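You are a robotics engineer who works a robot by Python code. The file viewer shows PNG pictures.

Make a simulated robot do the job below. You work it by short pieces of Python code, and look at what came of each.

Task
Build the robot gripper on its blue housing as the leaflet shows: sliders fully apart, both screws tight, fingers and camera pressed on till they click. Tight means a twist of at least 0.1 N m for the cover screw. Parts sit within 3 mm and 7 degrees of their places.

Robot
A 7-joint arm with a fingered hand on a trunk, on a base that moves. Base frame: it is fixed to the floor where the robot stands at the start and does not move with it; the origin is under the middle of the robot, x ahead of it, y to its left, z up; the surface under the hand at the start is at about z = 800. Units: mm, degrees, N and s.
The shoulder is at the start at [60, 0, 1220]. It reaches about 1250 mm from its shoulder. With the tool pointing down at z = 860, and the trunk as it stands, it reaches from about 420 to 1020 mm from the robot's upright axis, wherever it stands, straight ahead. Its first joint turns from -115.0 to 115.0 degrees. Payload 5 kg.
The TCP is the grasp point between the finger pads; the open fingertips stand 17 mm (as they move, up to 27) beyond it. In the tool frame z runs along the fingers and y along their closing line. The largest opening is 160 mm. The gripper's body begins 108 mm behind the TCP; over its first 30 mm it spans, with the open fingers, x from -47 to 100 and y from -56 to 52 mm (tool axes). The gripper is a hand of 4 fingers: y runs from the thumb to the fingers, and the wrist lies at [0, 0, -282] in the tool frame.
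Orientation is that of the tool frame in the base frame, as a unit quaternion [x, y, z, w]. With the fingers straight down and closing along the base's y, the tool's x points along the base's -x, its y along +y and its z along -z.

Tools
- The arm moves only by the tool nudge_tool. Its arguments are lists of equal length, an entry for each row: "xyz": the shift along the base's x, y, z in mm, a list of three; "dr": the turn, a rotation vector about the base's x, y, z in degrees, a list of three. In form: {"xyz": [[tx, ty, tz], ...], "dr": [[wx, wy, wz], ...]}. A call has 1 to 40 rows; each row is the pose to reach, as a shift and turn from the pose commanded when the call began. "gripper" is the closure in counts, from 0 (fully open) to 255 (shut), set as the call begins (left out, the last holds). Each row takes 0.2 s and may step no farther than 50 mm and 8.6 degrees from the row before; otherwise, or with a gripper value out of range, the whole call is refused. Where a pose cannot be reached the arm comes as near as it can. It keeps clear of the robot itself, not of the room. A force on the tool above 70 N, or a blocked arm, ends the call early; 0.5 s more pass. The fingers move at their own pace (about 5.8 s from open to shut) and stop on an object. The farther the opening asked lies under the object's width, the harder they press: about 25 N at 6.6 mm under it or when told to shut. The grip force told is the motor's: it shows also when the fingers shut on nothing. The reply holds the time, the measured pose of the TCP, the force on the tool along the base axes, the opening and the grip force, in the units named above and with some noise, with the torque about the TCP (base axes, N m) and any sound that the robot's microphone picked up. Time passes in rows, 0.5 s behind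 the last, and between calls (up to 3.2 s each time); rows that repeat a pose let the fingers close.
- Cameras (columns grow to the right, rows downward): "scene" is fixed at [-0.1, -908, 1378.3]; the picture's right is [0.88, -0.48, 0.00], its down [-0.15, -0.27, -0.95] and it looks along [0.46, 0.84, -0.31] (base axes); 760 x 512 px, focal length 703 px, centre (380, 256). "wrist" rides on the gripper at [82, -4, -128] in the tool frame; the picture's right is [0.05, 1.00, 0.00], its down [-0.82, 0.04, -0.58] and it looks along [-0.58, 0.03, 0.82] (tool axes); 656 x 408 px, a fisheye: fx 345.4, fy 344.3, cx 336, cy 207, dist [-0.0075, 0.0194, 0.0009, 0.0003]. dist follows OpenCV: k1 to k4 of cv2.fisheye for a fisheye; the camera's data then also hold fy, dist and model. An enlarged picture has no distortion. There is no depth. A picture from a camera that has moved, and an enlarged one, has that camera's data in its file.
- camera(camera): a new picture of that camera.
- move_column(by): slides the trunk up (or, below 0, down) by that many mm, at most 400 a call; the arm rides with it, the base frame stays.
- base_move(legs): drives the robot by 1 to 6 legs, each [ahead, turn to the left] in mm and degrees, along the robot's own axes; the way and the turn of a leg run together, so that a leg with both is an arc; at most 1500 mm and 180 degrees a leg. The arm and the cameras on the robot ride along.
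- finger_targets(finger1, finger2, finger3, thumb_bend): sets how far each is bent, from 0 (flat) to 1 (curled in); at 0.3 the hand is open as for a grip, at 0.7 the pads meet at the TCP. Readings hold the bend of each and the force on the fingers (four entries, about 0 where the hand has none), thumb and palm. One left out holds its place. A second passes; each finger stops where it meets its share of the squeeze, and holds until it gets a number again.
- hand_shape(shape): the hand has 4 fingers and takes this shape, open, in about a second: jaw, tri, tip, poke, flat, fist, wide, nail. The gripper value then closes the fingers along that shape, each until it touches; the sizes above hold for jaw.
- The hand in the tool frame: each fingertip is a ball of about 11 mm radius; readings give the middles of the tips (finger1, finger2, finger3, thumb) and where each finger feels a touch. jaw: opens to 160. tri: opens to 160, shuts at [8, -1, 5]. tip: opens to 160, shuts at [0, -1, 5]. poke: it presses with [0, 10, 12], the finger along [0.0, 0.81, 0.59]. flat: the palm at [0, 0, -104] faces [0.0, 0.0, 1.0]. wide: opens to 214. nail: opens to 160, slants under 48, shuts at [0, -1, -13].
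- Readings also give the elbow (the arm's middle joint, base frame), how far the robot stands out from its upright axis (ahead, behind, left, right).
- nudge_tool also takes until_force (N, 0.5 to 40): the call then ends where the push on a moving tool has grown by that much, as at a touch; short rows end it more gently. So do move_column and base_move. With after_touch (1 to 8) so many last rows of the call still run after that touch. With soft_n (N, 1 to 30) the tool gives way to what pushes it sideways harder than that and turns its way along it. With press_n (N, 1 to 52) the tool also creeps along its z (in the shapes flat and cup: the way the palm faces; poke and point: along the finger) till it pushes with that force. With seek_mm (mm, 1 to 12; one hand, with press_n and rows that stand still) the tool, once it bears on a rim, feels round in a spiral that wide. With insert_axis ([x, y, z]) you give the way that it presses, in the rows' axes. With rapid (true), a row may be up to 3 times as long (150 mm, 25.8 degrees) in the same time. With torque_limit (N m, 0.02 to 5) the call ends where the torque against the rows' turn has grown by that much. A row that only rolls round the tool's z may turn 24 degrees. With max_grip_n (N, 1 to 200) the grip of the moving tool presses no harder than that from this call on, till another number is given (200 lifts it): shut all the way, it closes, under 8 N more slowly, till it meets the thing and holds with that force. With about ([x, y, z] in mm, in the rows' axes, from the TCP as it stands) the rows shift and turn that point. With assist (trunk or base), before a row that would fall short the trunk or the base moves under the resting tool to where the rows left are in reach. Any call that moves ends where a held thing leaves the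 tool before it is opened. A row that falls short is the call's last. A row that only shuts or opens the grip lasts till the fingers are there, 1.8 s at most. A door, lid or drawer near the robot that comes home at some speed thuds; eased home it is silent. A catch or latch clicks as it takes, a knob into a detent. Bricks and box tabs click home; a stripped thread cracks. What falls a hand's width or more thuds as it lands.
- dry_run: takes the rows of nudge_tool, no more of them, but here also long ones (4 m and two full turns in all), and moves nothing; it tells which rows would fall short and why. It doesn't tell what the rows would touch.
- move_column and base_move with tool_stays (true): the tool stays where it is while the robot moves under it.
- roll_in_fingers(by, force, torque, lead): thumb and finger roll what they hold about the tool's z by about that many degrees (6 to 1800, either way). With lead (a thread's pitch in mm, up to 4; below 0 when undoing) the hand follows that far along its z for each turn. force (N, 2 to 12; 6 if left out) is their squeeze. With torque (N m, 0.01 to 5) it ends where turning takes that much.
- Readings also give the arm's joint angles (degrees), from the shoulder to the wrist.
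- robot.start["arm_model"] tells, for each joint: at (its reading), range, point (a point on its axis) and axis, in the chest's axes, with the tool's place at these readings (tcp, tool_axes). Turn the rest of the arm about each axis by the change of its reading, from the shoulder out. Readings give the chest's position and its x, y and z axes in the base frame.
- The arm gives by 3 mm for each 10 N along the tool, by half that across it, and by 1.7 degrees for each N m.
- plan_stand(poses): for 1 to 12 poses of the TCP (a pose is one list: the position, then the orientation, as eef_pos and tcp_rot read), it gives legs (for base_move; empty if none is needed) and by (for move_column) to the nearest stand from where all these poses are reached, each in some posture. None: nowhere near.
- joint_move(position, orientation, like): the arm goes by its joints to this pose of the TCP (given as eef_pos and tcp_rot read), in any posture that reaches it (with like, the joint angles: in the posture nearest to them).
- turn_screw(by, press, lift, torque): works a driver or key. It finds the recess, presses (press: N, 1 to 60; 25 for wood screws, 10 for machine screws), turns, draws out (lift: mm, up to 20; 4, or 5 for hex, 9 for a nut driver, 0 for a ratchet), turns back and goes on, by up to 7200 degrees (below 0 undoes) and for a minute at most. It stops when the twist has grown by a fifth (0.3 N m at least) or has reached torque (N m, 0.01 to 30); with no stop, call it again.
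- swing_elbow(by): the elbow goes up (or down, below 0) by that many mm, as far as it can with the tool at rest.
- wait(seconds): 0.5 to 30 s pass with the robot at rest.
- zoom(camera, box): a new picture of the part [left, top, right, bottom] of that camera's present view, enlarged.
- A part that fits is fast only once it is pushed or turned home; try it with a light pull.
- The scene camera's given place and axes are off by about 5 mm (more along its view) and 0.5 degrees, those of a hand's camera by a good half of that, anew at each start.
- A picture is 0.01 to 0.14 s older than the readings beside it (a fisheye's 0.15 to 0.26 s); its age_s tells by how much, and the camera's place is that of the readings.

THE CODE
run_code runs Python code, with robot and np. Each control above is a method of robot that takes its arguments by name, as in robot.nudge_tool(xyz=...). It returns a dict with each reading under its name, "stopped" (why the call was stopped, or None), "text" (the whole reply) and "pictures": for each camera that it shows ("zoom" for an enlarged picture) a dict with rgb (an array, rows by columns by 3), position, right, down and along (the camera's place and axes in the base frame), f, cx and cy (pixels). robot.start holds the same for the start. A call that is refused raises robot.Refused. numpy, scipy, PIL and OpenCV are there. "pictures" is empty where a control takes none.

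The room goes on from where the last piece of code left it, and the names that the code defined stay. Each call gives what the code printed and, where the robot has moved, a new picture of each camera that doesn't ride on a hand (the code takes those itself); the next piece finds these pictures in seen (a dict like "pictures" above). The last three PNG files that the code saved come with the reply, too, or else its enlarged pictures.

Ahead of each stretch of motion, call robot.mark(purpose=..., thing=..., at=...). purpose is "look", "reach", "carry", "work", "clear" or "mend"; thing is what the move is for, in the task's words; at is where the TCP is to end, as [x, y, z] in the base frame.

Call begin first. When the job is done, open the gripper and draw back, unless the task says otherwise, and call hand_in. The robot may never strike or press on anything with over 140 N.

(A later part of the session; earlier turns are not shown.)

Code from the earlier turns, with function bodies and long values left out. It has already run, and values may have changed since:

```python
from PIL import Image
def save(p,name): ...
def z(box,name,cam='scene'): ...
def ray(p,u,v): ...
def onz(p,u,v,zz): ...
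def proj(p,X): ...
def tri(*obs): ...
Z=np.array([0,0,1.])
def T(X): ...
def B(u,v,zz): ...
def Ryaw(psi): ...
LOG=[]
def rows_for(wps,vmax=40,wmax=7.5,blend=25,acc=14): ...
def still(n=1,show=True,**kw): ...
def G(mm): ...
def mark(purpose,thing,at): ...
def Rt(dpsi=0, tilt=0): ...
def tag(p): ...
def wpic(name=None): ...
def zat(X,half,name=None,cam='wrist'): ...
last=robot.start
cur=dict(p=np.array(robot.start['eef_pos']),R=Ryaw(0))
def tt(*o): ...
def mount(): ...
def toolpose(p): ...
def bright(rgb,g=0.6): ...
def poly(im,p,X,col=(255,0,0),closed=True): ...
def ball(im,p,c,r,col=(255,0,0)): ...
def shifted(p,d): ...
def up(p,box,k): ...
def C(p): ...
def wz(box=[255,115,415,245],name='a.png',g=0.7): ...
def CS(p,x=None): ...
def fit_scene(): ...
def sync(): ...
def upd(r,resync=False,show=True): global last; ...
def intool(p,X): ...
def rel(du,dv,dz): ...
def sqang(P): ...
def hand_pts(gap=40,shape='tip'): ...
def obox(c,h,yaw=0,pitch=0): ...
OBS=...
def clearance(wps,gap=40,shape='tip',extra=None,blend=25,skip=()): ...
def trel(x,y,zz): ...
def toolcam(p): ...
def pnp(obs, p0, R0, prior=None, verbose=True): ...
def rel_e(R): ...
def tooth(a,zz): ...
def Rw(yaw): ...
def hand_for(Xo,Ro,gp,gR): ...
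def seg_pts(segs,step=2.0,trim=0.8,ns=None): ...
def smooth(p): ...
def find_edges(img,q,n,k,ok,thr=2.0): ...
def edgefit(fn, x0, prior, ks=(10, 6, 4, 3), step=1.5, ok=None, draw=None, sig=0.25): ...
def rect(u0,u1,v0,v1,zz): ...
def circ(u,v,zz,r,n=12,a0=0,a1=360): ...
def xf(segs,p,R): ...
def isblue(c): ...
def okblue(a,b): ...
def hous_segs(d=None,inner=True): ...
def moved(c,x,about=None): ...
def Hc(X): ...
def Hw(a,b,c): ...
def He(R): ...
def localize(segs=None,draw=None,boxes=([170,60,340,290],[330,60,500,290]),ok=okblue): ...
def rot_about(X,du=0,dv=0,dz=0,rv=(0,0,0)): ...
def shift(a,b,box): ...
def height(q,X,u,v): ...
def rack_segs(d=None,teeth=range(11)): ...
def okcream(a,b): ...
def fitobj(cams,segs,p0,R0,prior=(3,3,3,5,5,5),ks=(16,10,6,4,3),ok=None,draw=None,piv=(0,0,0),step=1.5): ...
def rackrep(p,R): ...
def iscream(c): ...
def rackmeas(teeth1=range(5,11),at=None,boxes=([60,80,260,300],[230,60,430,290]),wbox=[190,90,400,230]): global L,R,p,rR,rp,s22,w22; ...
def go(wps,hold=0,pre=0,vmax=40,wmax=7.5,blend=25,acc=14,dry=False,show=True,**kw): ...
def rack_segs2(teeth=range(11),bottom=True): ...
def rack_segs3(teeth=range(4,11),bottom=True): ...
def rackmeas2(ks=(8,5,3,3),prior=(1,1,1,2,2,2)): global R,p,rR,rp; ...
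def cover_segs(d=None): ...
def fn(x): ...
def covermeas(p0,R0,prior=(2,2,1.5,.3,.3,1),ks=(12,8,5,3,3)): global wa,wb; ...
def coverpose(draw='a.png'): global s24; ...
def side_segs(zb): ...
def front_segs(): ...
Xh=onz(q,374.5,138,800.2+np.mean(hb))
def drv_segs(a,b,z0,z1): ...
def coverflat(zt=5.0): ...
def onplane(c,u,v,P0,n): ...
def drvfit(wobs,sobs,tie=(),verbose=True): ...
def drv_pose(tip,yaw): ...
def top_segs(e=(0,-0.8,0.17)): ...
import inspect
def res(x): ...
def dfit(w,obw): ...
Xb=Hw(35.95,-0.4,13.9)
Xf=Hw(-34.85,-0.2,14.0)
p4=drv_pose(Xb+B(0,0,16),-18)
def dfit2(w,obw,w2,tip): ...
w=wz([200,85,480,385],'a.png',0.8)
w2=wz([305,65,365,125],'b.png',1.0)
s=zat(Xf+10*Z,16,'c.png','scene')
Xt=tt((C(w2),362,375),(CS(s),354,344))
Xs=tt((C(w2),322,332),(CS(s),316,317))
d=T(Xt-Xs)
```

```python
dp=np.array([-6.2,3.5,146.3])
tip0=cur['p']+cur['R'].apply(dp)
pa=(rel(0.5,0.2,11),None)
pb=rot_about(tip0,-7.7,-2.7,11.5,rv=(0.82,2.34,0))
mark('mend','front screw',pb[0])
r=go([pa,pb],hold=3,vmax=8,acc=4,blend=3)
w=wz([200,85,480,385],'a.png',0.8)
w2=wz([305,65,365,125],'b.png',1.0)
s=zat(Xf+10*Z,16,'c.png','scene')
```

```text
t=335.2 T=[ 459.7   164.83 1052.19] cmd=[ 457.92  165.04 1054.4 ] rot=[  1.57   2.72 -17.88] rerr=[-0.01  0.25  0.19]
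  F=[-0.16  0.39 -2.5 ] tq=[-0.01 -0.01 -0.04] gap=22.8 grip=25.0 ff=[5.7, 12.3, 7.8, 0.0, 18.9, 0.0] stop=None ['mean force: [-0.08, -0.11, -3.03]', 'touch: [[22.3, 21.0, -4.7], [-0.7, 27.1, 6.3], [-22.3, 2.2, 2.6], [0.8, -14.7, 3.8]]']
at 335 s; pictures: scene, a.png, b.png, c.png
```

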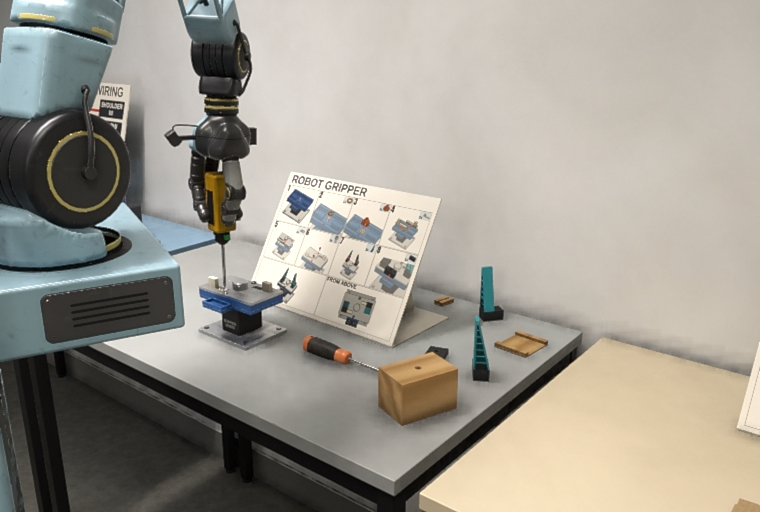

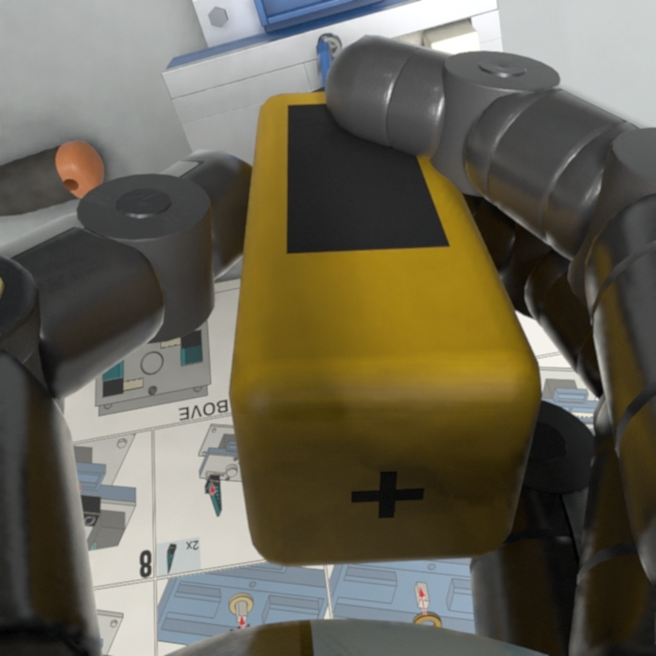

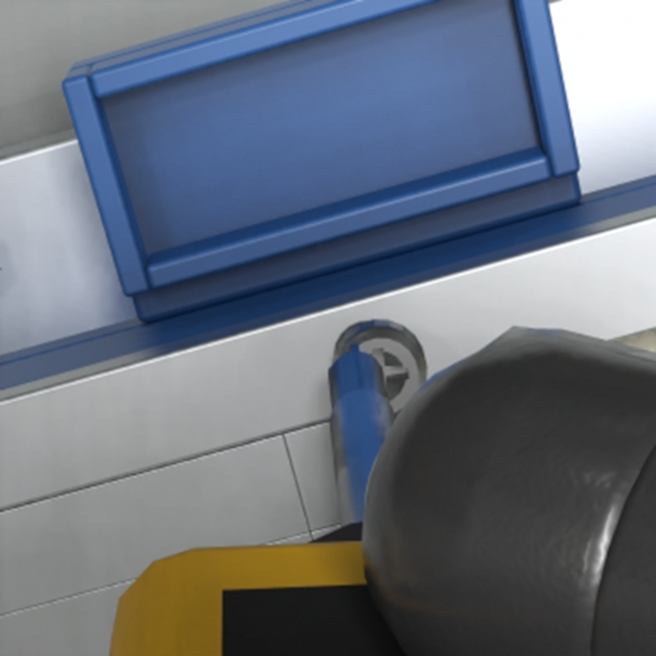

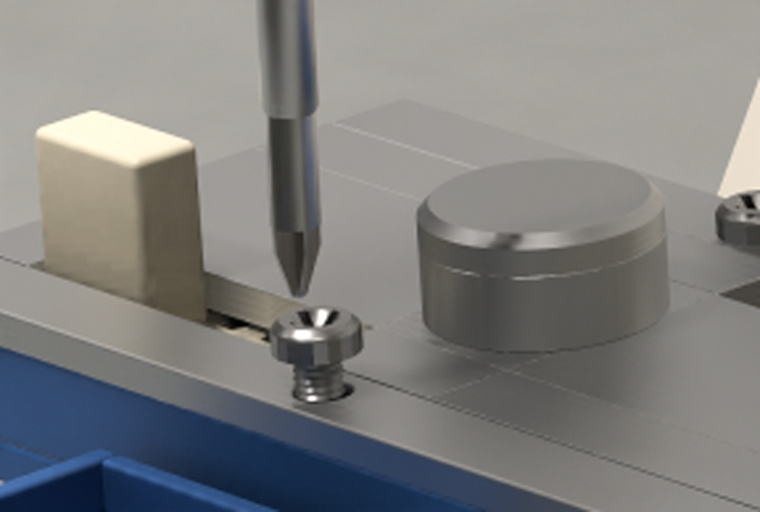

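```python
dp,dR=dfit2(w,{'cross':(387.5,494.5),'tl':(449.5,246),'tr':(287,253),'br':(288,105)},w2,(354,352))
Xt=tt((C(w2),354,352),(CS(s),299,295)); Xs=tt((C(w2),378,377),(CS(s),316,317)); d=T(Xt-Xs); print('tip-head',d,intool(w2,Xt))
mark('work','front screw',rel(-d[0],-d[1],-d[2]-8))
r=go([(rel(-d[0],-d[1],-d[2]+1.2),None)],hold=3,vmax=4,acc=3)
w2=wz([305,65,365,125],'b.png',1.0)
s=zat(Xf+10*Z,16,'c.png','scene')
```

```text
rms 0.42 sd [0.23 0.22 0.38 0.07 0.1  0.41]
tip [ -3.81   2.34 145.18] pinch [-0.2   6.61 15.3 ] rot [ 4.32 -1.59 -1.88] axis [ 1.49  0.31 57.28]
[457.82 171.   906.63] [0.22, 0.22]
[462.1  172.94 902.19] [0.52, 0.52]
tip-head [-4.28 -1.93  4.44] [ -3.73   2.43 145.63]
t=336.3 T=[ 464.56  167.36 1049.55] cmd=[ 462.2   166.97 1051.16] rot=[  1.58   2.59 -17.85] rerr=[-0.01  0.12  0.22]
  F=[ 0.64  0.49 -3.6 ] tq=[-0.02  0.03 -0.01] gap=22.8 grip=25.2 ff=[5.6, 12.4, 7.8, 0.0, 18.8, 0.0] stop=None ['mean force: [-0.2, 0.05, -3.06]', 'touch: [[21.9, 21.5, -5.7], [-0.6, 26.8, 6.7], [-21.4, 2.4, 3.4], [0.7, -14.7, 3.0]]']
at 336 s; pictures: scene, b.png, c.png
```

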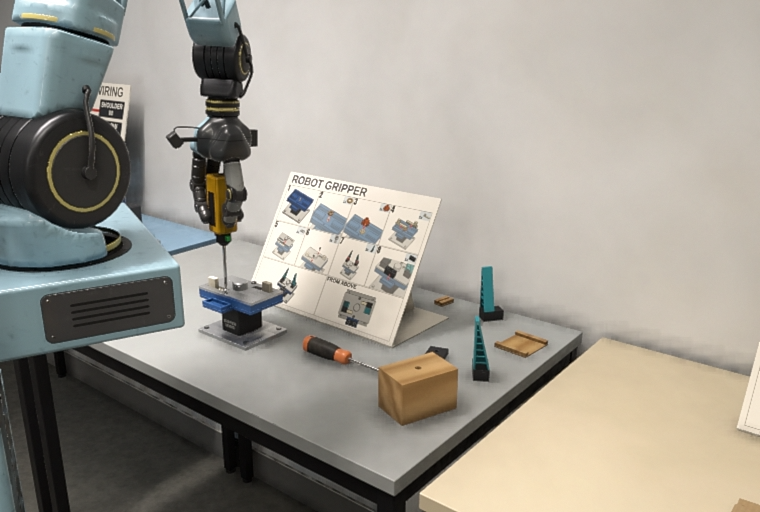

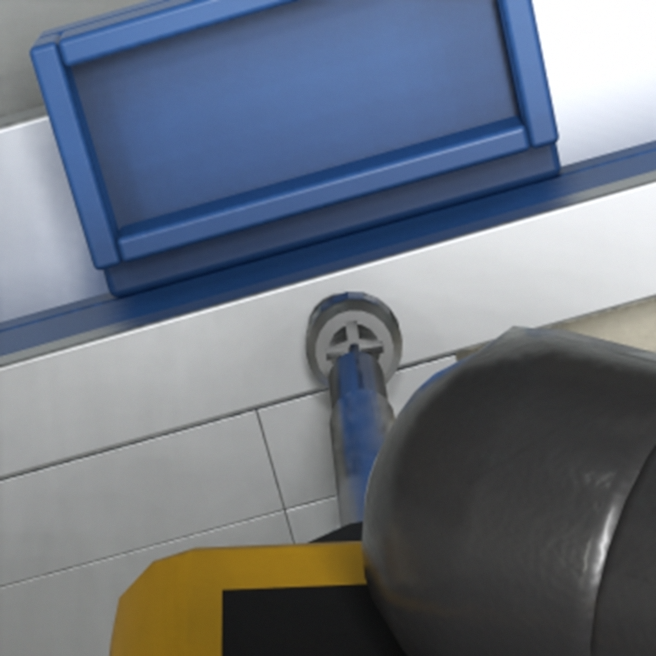

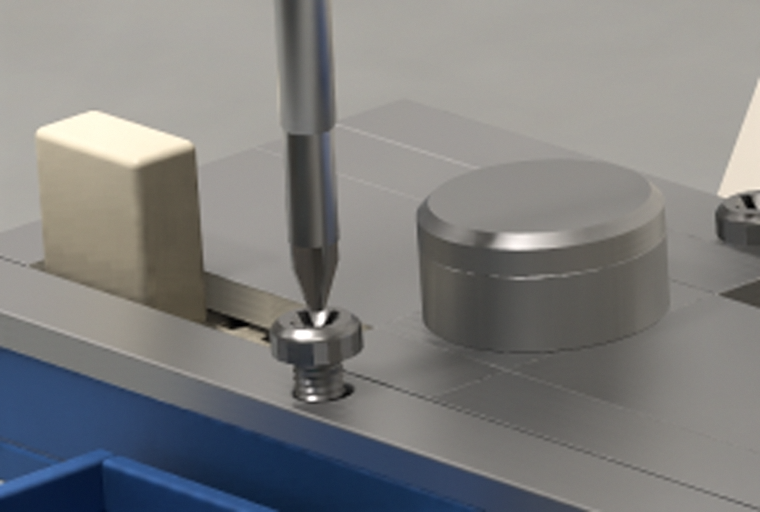

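```python
Rcmd=cur['R']; pcmd=cur['p'].copy()
r=go([(rel(0,0,-7),None)],hold=1,vmax=2,acc=2,until_force=4)
s=zat(Xf+10*Z,16,'a.png','scene')
dz_=cur['p'][2]-pcmd[2]; print(dz_)
if r['stopped'] and dz_<-3.5:
    r=still(16,press_n=16,insert_axis=[0,0,-1])
    for i in range(3):
        if 'click' in r['text'] or abs(r['torque'][2])>0.3: break
        r=still(5,press_n=16,insert_axis=[0,0,-1])
w=wz([200,85,480,385],'b.png',0.8)
s=zat(Xf+10*Z,16,'c.png','scene')
```

```text
t=337.8 T=[ 464.44  167.45 1044.68] cmd=[ 464.44  167.45 1044.68] rot=[  1.5    2.73 -17.92] rerr=[0. 0. 0.]
  F=[-1.04  0.88 -1.5 ] tq=[-0.04  0.05  0.02] gap=22.8 grip=25.2 ff=[5.4, 12.3, 7.9, 0.0, 19.2, 0.1] stop=stopped in row 5: the force on the tool changed by as much as was asked; the commanded pose now lies on the row's line, as far along as the tool got ['touch: [[21.8, 21.3, -4.8], [-1.2, 26.4, 5.9], [-22.6, 1.9, 2.1], [0.9, -15.6, 2.8]]']
-6.482616308154093
t=341.5 T=[ 465.49  167.09 1038.23] cmd=[ 465.49  167.09 1038.23] rot=[  1.73   2.45 -17.53] rerr=[0. 0. 0.]
  F=[ 1.55 -0.45 10.  ] tq=[ 0.01 -0.05  0.08] gap=22.9 grip=25.0 ff=[5.6, 13.9, 8.2, 0.0, 21.7, 0.0] stop=None ['mean force: [0.5, -0.22, 9.72]', 'touch: [[22.8, 21.1, -6.6], [-1.7, 27.0, 6.9], [-21.7, 2.4, 3.3], [1.1, -15.2, 2.7]]']
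t=343.3 T=[ 465.2   167.17 1039.31] cmd=[ 465.2   167.17 1039.31] rot=[  1.64   2.48 -16.76] rerr=[0. 0. 0.]
  F=[ 0.41 -0.07 10.9 ] tq=[-0.01 -0.02  0.52] gap=23.0 grip=24.8 ff=[9.7, 14.9, 8.4, 0.1, 23.5, 0.0] stop=None ['mean force: [1.0, -1.61, 12.24]', 'touch: [[22.0, 21.7, -7.2], [-0.8, 27.4, 7.3], [-22.1, 1.1, 3.8], [0.7, -14.5, 3.4]]', 'heard: click']
at 343 s; pictures: scene, a.png, b.png, c.png
```

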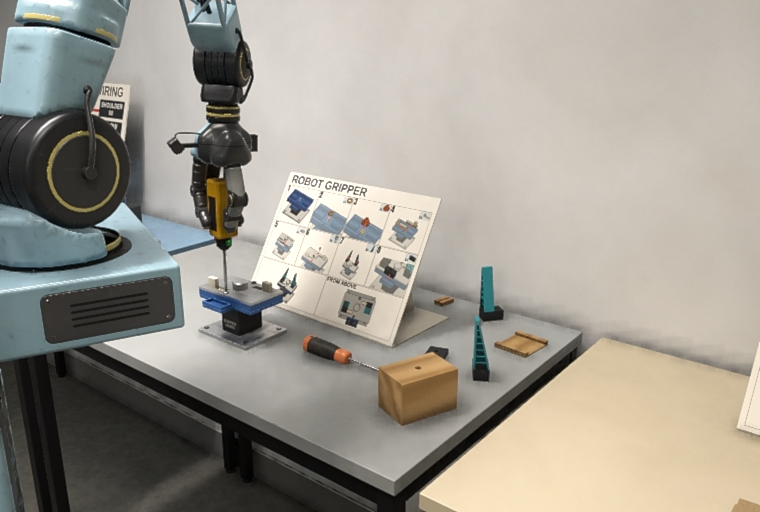

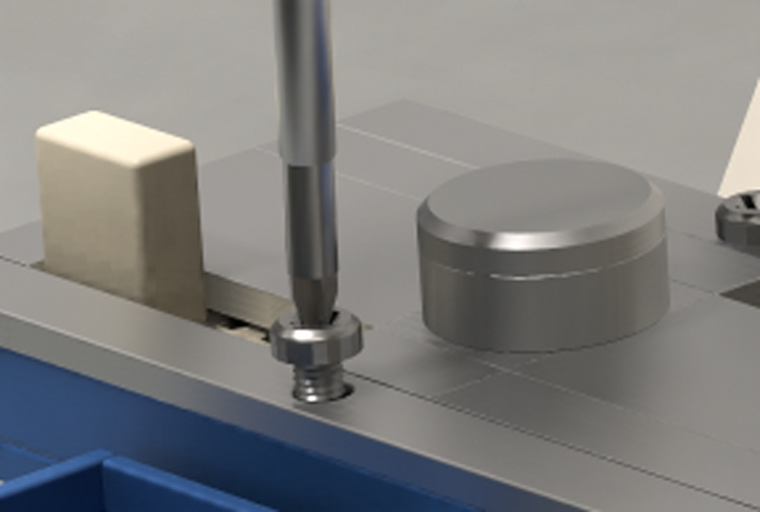

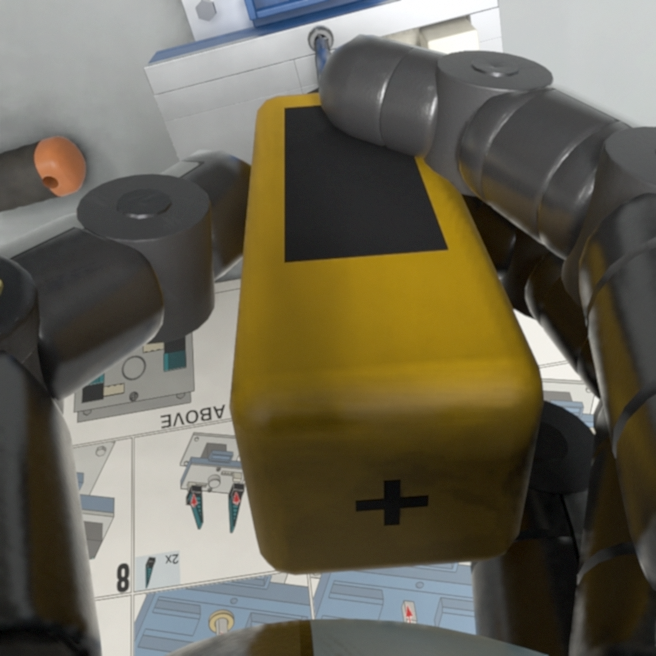

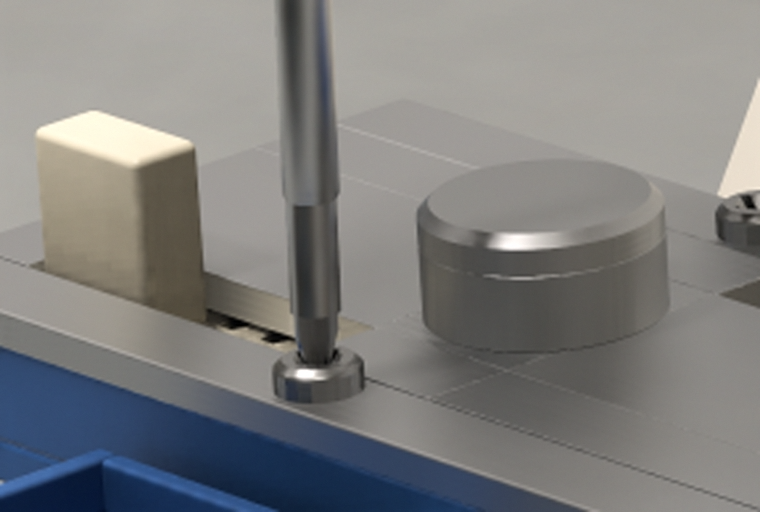

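```python
p_,R_=dfit(w,{'cross':(392,502.5),'tl':(447.5,249),'tr':(285,262),'br':(285.5,107.5)})
cur['R']=Rcmd; cur['p']=B(462.2,166.97,1039.3+1.5-4.5)
tip0=cur['p']+cur['R'].apply(p_)
pa=rot_about(tip0,0,0,4.5,rv=(0,0,3.3))
mark('clear','front screw',pa[0]+45*Z)
r=go([pa],hold=0,vmax=3,wmax=1.7,acc=3)
if abs(r['torque'][2])<0.2:
    r=go([(rel(0,0,45),None)],hold=2,vmax=18,acc=4)
w=wz([200,85,480,385],'a.png',0.8)
w2=wz([305,65,365,125],'b.png',1.0)
s=zat(Hw(0,0,20),30,'c.png','scene')
```

```text
rms 0.51 sd [1.07 0.97 0.44 0.26 0.37 0.63]
tip [ -0.93   2.16 144.82] pinch [ 0.32  6.96 14.91] rot [ 7.   -0.55 -2.12]
t=344.1 T=[ 464.89  168.42 1038.68] cmd=[ 462.58  167.21 1040.8 ] rot=[  1.37   2.69 -14.67] rerr=[-0.15  0.2   0.1 ]
  F=[-0.01 -0.54  2.  ] tq=[-0.05  0.02  0.03] gap=23.0 grip=24.4 ff=[5.7, 14.2, 8.1, 0.0, 20.2, 0.0] stop=None ['touch: [[21.9, 21.5, -5.9], [-0.6, 26.6, 6.8], [-22.6, 1.5, 3.4], [1.7, -15.3, 3.3]]']
t=345.8 T=[ 463.74  168.77 1082.72] cmd=[ 462.58  167.21 1085.8 ] rot=[  1.41   2.66 -14.85] rerr=[-0.12  0.16 -0.08]
  F=[ 0.04 -0.67 -3.5 ] tq=[-0.01  0.03  0.  ] gap=22.4 grip=24.8 ff=[5.7, 13.6, 7.8, 0.1, 18.8, 0.1] stop=None ['mean force: [-0.23, 0.49, -3.03]', 'touch: [[21.4, 20.6, -5.9], [-2.1, 26.4, 6.9], [-22.2, 1.1, 2.9], [1.1, -15.0, 2.6]]']
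at 346 s; pictures: scene, a.png, b.png, c.png
```

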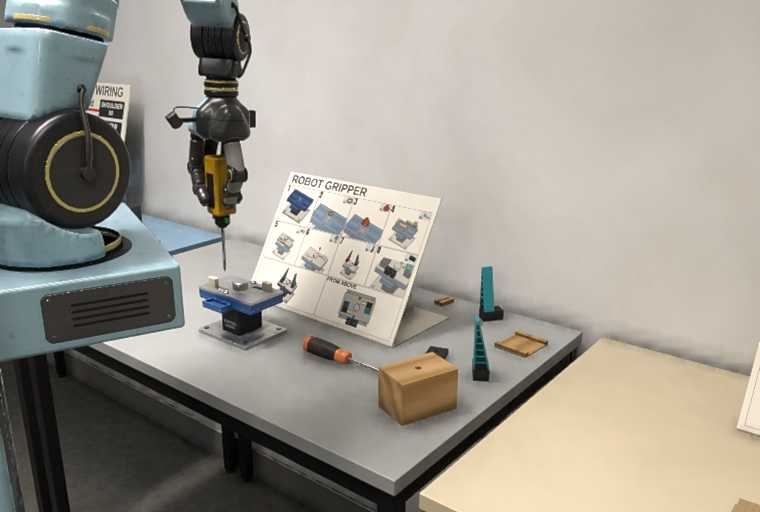

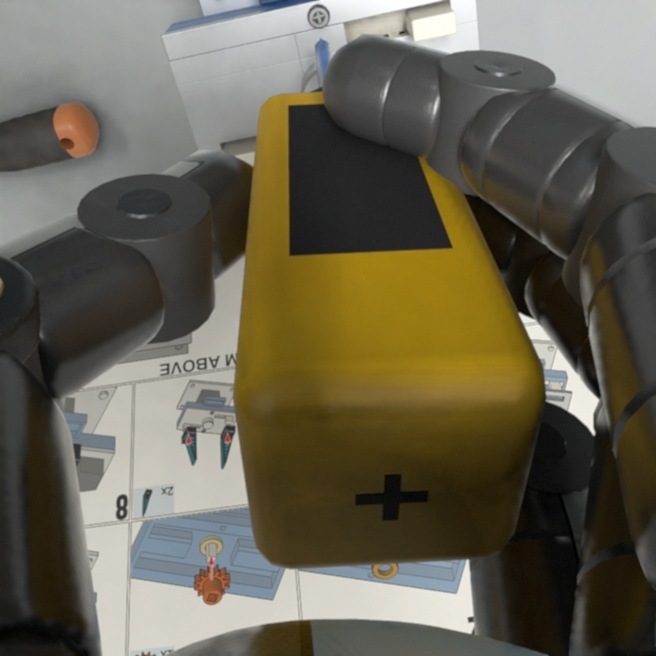

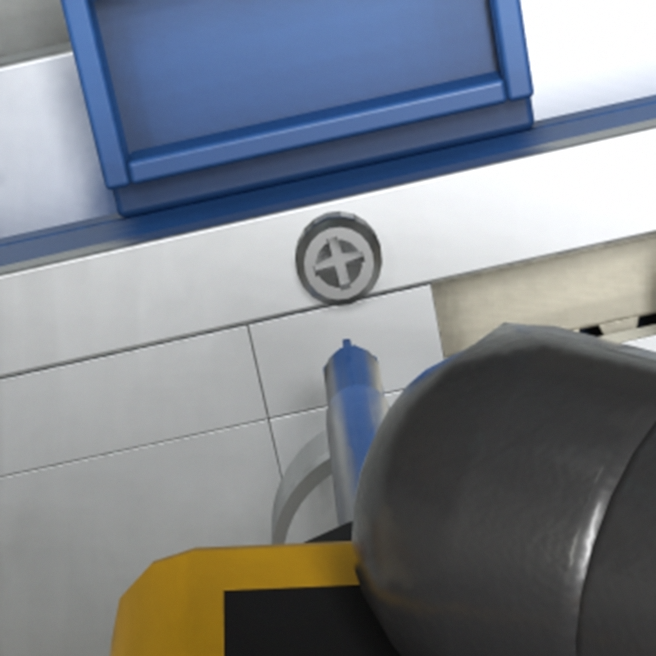

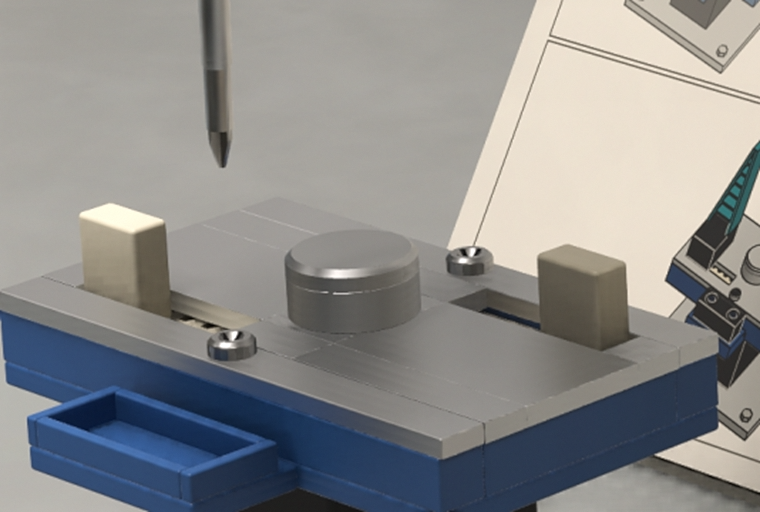

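```python
dp,dR=dfit2(w,{'cross':(392,497.5),'tl':(452,248),'tr':(289,255),'br':(289,105.5)},w2,(347,347))
wh_top=wpic()
pe=drv_pose(Xh+9*Z,-20.5)
mark('carry','electric screwdriver',pe[0]-74*Z)
r=go([drv_pose(B(466,-20,935),-20.5),drv_pose(Xh+B(0,15,45),-20.5),pe],hold=3,vmax=36,acc=8,blend=30)
w=wz([200,85,480,385],'a.png',0.8)
w2=wz([305,65,365,125],'b.png',1.0)
s=zat(Xh+8*Z,16,'c.png','scene')
```

```text
rms 0.48 sd [0.23 0.22 0.37 0.07 0.1  0.41]
tip [ -3.21   1.59 144.9 ] pinch [-0.11  6.65 15.03] rot [ 4.27 -1.37 -2.23] axis [ 1.7   0.77 57.27]
t=349.9 T=[ 470.8  -274.95 1019.06] cmd=[ 469.03 -276.23 1023.53] rot=[  2.56   1.27 -24.79] rerr=[0.15 0.38 0.01]
  F=[-0.22 -0.01 -3.6 ] tq=[0.02 0.01 0.  ] gap=21.4 grip=24.9 ff=[5.1, 13.1, 8.2, 0.1, 18.3, 0.0] stop=None ['mean force: [0.2, -0.17, -3.52]', 'touch: [[22.1, 20.8, -5.2], [-0.7, 27.7, 7.7], [-21.9, 1.0, 4.4], [1.2, -14.9, 3.8]]']
at 350 s; pictures: scene, a.png, b.png, c.png
```

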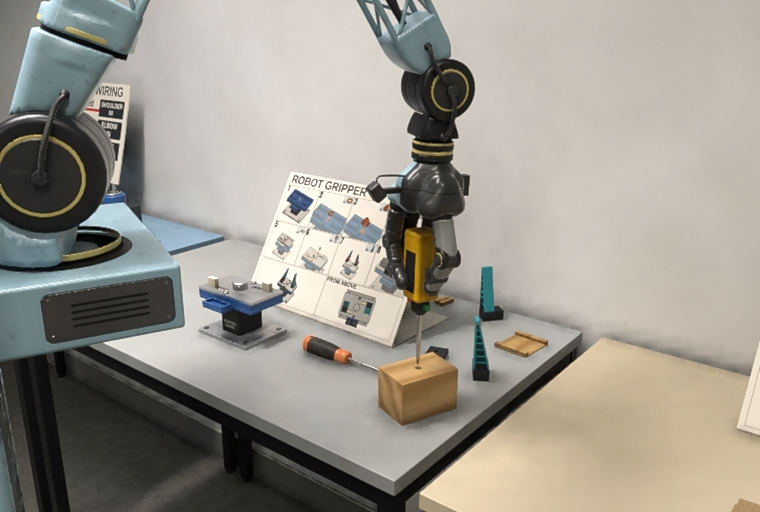

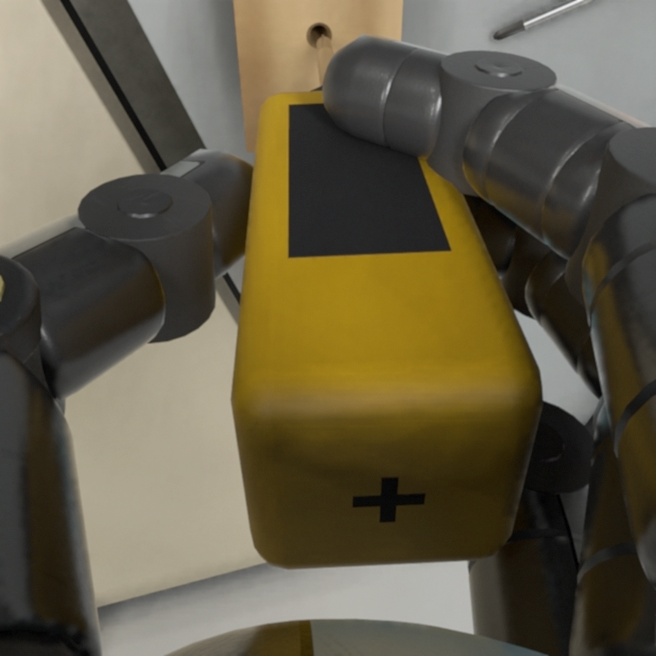

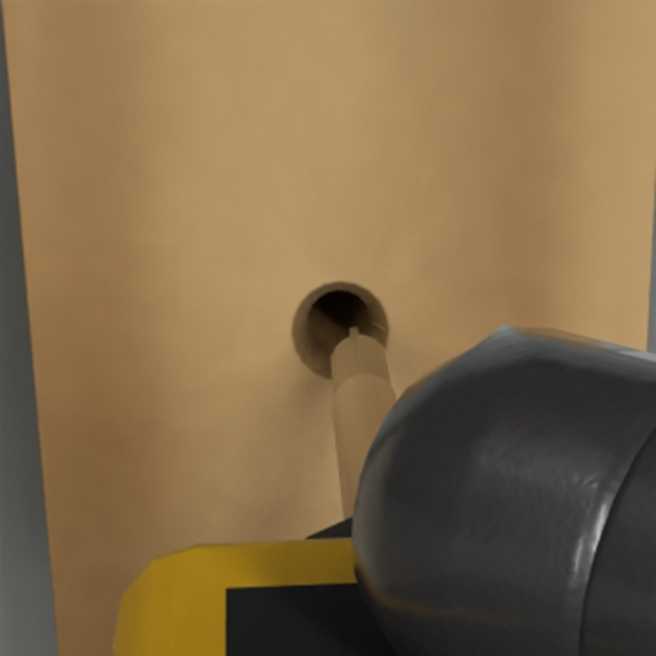

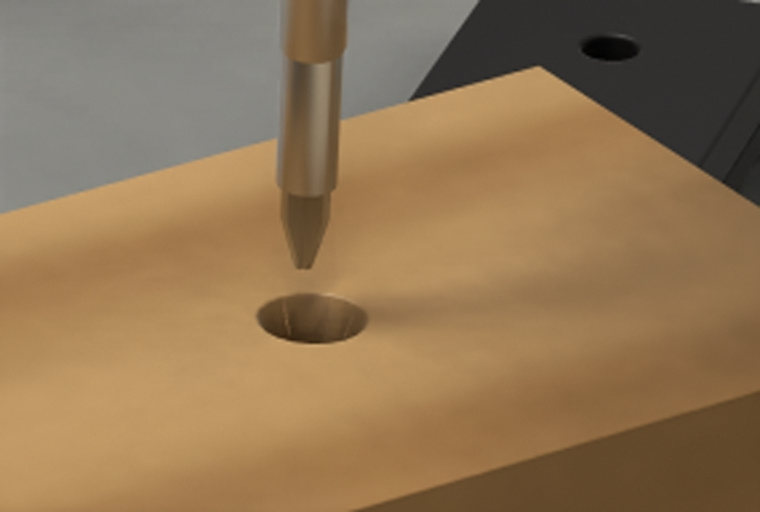

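```python
Xt=tt((C(w2),353,334),(CS(s),304,267)); Xs=tt((C(w2),340,331),(CS(s),313,318)); d=T(Xt-Xs); print('tip-hole',d)
cur['p'][2]=1019.6
pe=rel(-d[0],-d[1],-d[2]-65)
r=go([(rel(-d[0],-d[1],-3),None),(pe+14*Z,None)],vmax=14,acc=4,blend=1)
if abs(r['wrist_force'][2]+3.2)<3:
    r=go([(pe-2*Z,None)],hold=1,vmax=4,acc=3,until_force=3.5)
s=zat(Xh+70*Z,70,'c.png','scene')
```

```text
[ 472.19 -267.48  874.38] [0.91, 0.91]
[ 472.51 -268.79  869.17] [0.63, 0.63]
tip-hole [-0.32  1.32  5.21]
t=351.7 T=[ 470.21 -276.82  963.54] cmd=[ 469.34 -277.55  963.39] rot=[  2.65   1.21 -24.7 ] rerr=[0.23 0.29 0.09]
  F=[-0.34  0.47 -2.5 ] tq=[ 0.05 -0.01 -0.03] gap=21.2 grip=24.8 ff=[5.1, 13.4, 8.2, 0.0, 18.0, 0.0] stop=None ['touch: [[22.2, 20.7, -4.9], [-1.7, 26.6, 7.1], [-21.8, 1.0, 3.7], [0.9, -14.6, 3.4]]']
t=353.4 T=[ 470.21 -275.81  950.51] cmd=[ 470.21 -275.81  950.51] rot=[  2.63   1.3  -24.77] rerr=[0. 0. 0.]
  F=[-0.09  0.8  -1.3 ] tq=[-0.04  0.04  0.02] gap=21.3 grip=25.1 ff=[5.2, 13.2, 8.3, 0.1, 18.6, 0.0] stop=stopped in row 6: the force on the tool changed by as much as was asked; the commanded pose now lies on the row's line, as far along as the tool got ['touch: [[21.7, 20.5, -5.3], [-0.7, 26.7, 7.2], [-21.4, 1.6, 3.8], [0.9, -14.4, 3.1]]']
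at 353 s; pictures: scene, c.png
```

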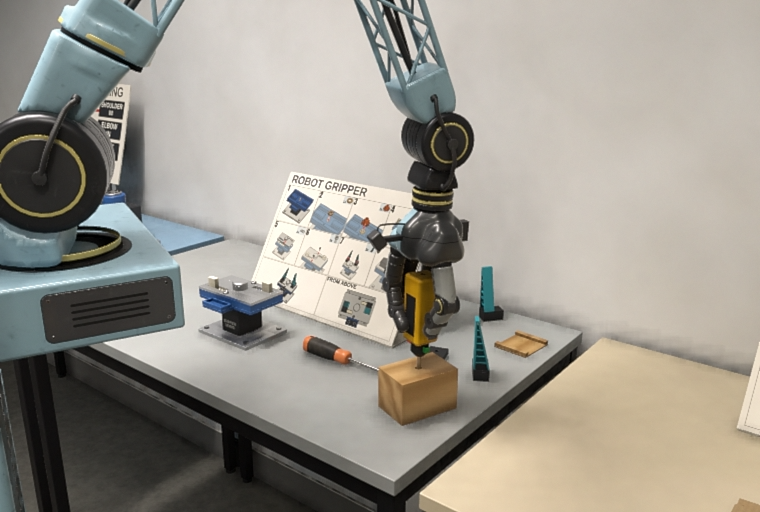

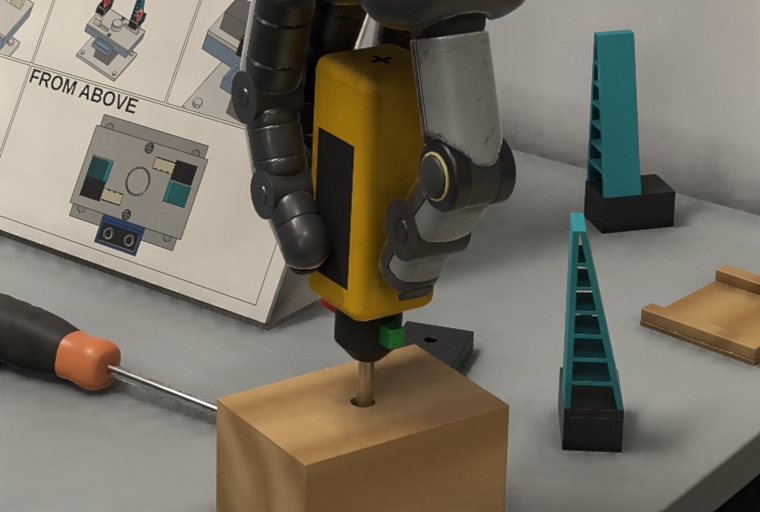

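```python
for l in LOG:
    if l.get('shape')=='tip' and l['grasp_force']>5 and 60<l['time']<125: print(l['time'],l['finger_gap'],l['grasp_force'],l['fingertips'])
for k,(c,h,Ro) in OBS.items(): print(k,T(c),h,round(Ro.as_euler('zyx',degrees=True)[0]-23.2,1))
sf1=zat(B(630,-293,852),38,'a.png','scene')
sf2=zat(B(868,-181,852),34,'b.png','scene')
sl=z([326,288,386,329],'c.png','scene')
```

```text
65.3 15.4 12.1 [[30.0, 104.9, -0.2], [-0.3, 18.3, 5.4], [-29.8, 109.2, -3.1], [-0.2, -19.8, 3.7]]
69.6 15.4 12.0 [[30.5, 96.6, 3.9], [-0.3, 18.3, 5.4], [-29.7, 100.5, 2.1], [-0.2, -19.8, 3.7]]
70.9 15.4 12.3 [[30.5, 96.6, 3.9], [-0.3, 18.3, 5.4], [-29.7, 100.5, 2.1], [-0.2, -19.8, 3.7]]
72.7 15.4 11.9 [[30.5, 96.6, 3.9], [-0.3, 18.3, 5.4], [-29.7, 100.5, 2.1], [-0.2, -19.8, 3.7]]
74.7 15.5 11.9 [[30.5, 96.6, 3.9], [-0.3, 18.3, 5.4], [-29.7, 100.5, 2.1], [-0.2, -19.8, 3.7]]
83.6 16.7 9.9 [[30.3, 104.1, 0.6], [-0.3, 17.5, 5.8], [-30.4, 103.3, 0.7], [0.6, -19.9, 3.7]]
89.1 16.6 10.1 [[29.9, 104.9, 1.2], [-0.3, 17.5, 5.8], [-29.4, 95.1, 3.8], [0.6, -19.9, 3.7]]
90.4 16.6 10.2 [[29.9, 104.9, 1.2], [-0.3, 17.5, 5.8], [-29.4, 95.1, 3.8], [0.6, -19.9, 3.7]]
92.3 16.7 9.7 [[29.9, 104.9, 1.2], [-0.3, 17.5, 5.8], [-29.4, 95.1, 3.8], [0.6, -19.9, 3.7]]
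94.4 16.6 10.1 [[29.6, 104.0, -0.4], [-0.3, 17.5, 5.8], [-29.4, 95.1, 3.8], [0.6, -19.9, 3.7]]
95.7 16.7 10.1 [[29.6, 104.0, -0.4], [-0.3, 17.5, 5.8], [-29.4, 95.1, 3.8], [0.6, -19.9, 3.7]]
106.1 25.5 13.6 [[30.5, 105.6, 0.0], [0.1, 21.4, 6.3], [-30.0, 104.1, 0.6], [-0.7, -24.3, 3.4]]
107.6 25.4 13.9 [[30.7, 96.3, 4.4], [0.1, 21.4, 6.3], [-30.9, 95.5, 4.6], [-0.7, -24.3, 3.4]]
109.1 25.4 14.2 [[30.7, 96.3, 4.4], [0.1, 21.4, 6.3], [-30.9, 95.5, 4.6], [-0.7, -24.3, 3.4]]
116.6 25.4 14.2 [[30.7, 96.3, 4.4], [0.1, 21.4, 6.3], [-30.9, 95.5, 4.6], [-0.7, -24.3, 3.4]]
119.8 25.4 14.1 [[30.7, 96.3, 4.4], [0.1, 21.4, 6.3], [-30.9, 95.5, 4.6], [-0.7, -24.3, 3.4]]
121.5 25.4 14.0 [[30.7, 96.3, 4.4], [0.1, 21.4, 6.3], [-30.9, 95.5, 4.6], [-0.7, -24.3, 3.4]]
leaf [695. 100. 937.] [  3. 211. 154.] 3.9
foot [718.  98. 802.] [101. 211.   3.] 0.8
wall [1042.   -0. 1000.] [ 100. 2000. 1000.] 0.0
g1 [745. -30. 850.] [40.  3. 50.] 0.0
g2 [750. 225. 850.] [40.  3. 50.] 0.0
f2 [ 867. -181.  856.] [22. 14. 56.] -38.0
f1 [ 630. -293.  856.] [22. 14. 56.] 33.0
drv [ 471.8 -269.5  973. ] [20. 20. 54.] -20.5
blk [ 471.8 -269.5  835. ] [52. 35. 35.] -20.5
hous [497.4 173.4 878. ] [42. 75. 10.] 0.0
cover [ 784. -294.  812.] [75. 42.  4.] -6.0
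screws [ 631. -196.  811.] [34. 18. 11.] 18.0
table [600. 190. 790.] [320. 545.  10.] 0.0
cam [595. 250. 813.] [12. 27. 13.] 7.0
at 353 s; pictures: a.png, b.png, c.png
```

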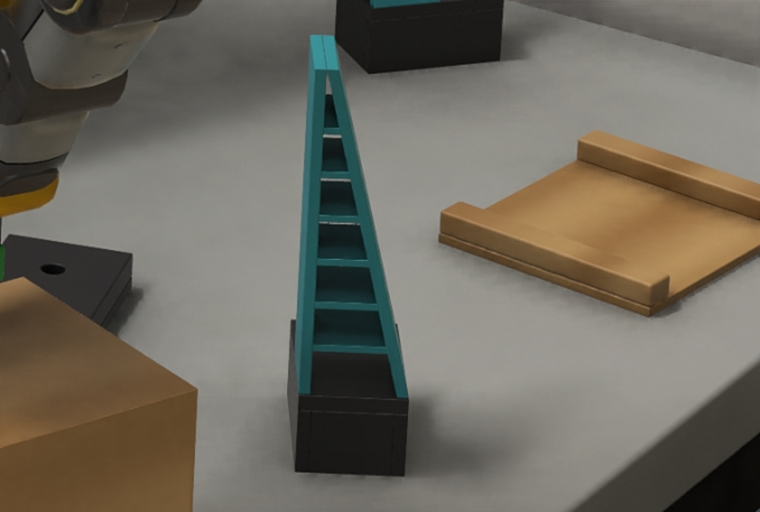

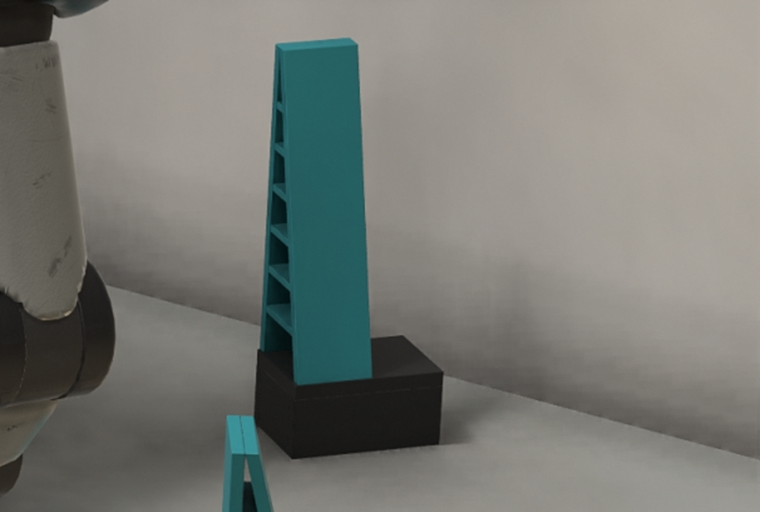

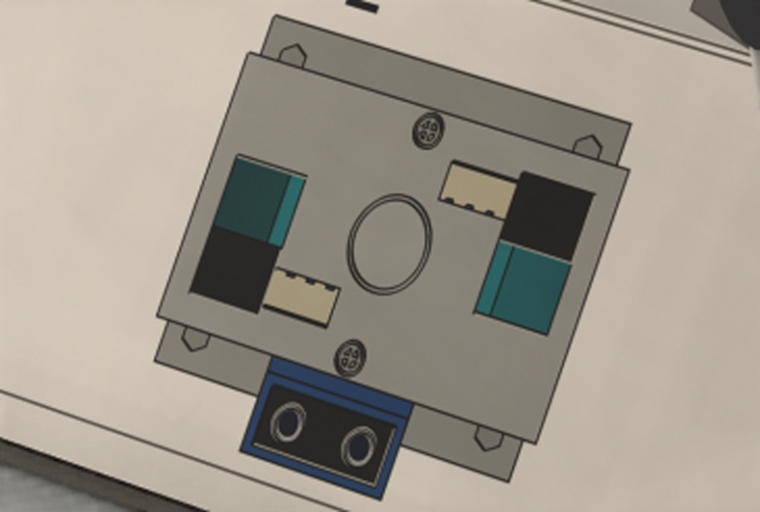

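```python
import cv2
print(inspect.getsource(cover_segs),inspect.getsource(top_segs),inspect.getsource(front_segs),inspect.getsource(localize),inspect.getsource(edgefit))
Hm=cv2.getPerspectiveTransform(np.float32([(249,53),(629,169),(537,444),(157,316)]),np.float32([(42,75),(42,-75),(-42,-75),(-42,75)]))
pts={'sb':(428,130),'sf':(349.5,357.5),'knob':(389.5,244),'L1':(238,155),'L2':(306,176),'L3':(258,313),'L4':(190,291),'R1':(523,172),'R2':(594,194),'R3':(547,335),'R4':(475,312),'c1':(274,384),'c2':(395,425),'c3':(375,484),'c4':(254,443),'l1':(288,423),'l2':(359,446)}
for k,v in pts.items(): print(k,cv2.perspectiveTransform(np.float32([[v]]),Hm)[0,0])
Image.fromarray(bright(np.array(Image.fromarray(sf1['rgb']).crop((260,20,440,490)).resize((540,1410),Image.BICUBIC)),0.6)).save('a.png')
Image.fromarray(bright(np.array(Image.fromarray(sf2['rgb']).crop((240,20,460,470)).resize((660,1350),Image.BICUBIC)),0.6)).save('b.png')
```

```text
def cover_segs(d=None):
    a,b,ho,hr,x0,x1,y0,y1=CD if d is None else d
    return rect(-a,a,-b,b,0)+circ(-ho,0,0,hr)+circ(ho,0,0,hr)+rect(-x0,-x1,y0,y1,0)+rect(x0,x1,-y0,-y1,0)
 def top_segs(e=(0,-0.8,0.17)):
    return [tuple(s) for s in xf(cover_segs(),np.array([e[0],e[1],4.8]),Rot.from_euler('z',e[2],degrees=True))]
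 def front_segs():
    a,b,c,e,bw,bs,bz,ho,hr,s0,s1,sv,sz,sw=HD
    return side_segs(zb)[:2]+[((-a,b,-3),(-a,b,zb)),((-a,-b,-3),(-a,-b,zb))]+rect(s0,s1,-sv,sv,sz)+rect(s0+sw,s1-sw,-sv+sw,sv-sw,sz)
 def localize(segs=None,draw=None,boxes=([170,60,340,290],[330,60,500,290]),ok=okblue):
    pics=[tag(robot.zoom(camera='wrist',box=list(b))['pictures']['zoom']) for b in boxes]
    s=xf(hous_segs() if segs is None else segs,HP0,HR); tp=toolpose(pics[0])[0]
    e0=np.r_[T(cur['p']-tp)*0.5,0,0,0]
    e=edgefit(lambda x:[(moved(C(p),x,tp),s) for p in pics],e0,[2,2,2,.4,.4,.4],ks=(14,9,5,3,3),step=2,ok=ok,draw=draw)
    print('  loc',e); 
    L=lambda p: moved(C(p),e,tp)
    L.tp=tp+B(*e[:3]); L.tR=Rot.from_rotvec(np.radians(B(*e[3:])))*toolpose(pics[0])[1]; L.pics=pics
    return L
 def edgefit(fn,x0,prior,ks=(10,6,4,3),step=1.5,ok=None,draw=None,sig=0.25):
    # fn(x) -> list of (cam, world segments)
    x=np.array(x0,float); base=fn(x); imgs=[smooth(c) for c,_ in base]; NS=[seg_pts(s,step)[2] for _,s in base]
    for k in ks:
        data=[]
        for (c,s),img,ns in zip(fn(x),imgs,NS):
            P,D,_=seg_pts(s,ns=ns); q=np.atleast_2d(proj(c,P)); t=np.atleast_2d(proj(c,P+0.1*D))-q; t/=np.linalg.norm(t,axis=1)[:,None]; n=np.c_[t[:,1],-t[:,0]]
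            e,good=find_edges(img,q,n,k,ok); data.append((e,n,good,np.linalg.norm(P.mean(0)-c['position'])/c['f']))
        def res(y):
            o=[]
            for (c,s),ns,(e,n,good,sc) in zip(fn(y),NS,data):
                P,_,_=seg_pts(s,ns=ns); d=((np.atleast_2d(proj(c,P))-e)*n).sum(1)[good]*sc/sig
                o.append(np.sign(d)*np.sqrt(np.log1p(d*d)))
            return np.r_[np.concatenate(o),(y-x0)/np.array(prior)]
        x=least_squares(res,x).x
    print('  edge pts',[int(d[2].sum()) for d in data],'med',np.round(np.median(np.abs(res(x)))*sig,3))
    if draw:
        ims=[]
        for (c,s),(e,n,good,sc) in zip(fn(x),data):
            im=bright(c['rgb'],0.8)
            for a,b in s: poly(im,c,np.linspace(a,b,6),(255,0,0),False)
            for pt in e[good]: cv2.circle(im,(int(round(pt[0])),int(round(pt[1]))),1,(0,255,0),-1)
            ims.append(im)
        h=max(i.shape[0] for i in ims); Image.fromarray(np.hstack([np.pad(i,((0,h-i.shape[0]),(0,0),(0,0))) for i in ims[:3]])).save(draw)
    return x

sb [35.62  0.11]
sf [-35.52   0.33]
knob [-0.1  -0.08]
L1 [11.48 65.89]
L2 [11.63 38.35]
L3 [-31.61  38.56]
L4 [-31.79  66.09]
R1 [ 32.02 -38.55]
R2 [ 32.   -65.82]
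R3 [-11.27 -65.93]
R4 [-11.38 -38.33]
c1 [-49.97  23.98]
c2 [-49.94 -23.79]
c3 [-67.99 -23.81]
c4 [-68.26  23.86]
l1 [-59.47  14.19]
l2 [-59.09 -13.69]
at 353 s; pictures: a.png, b.png
```

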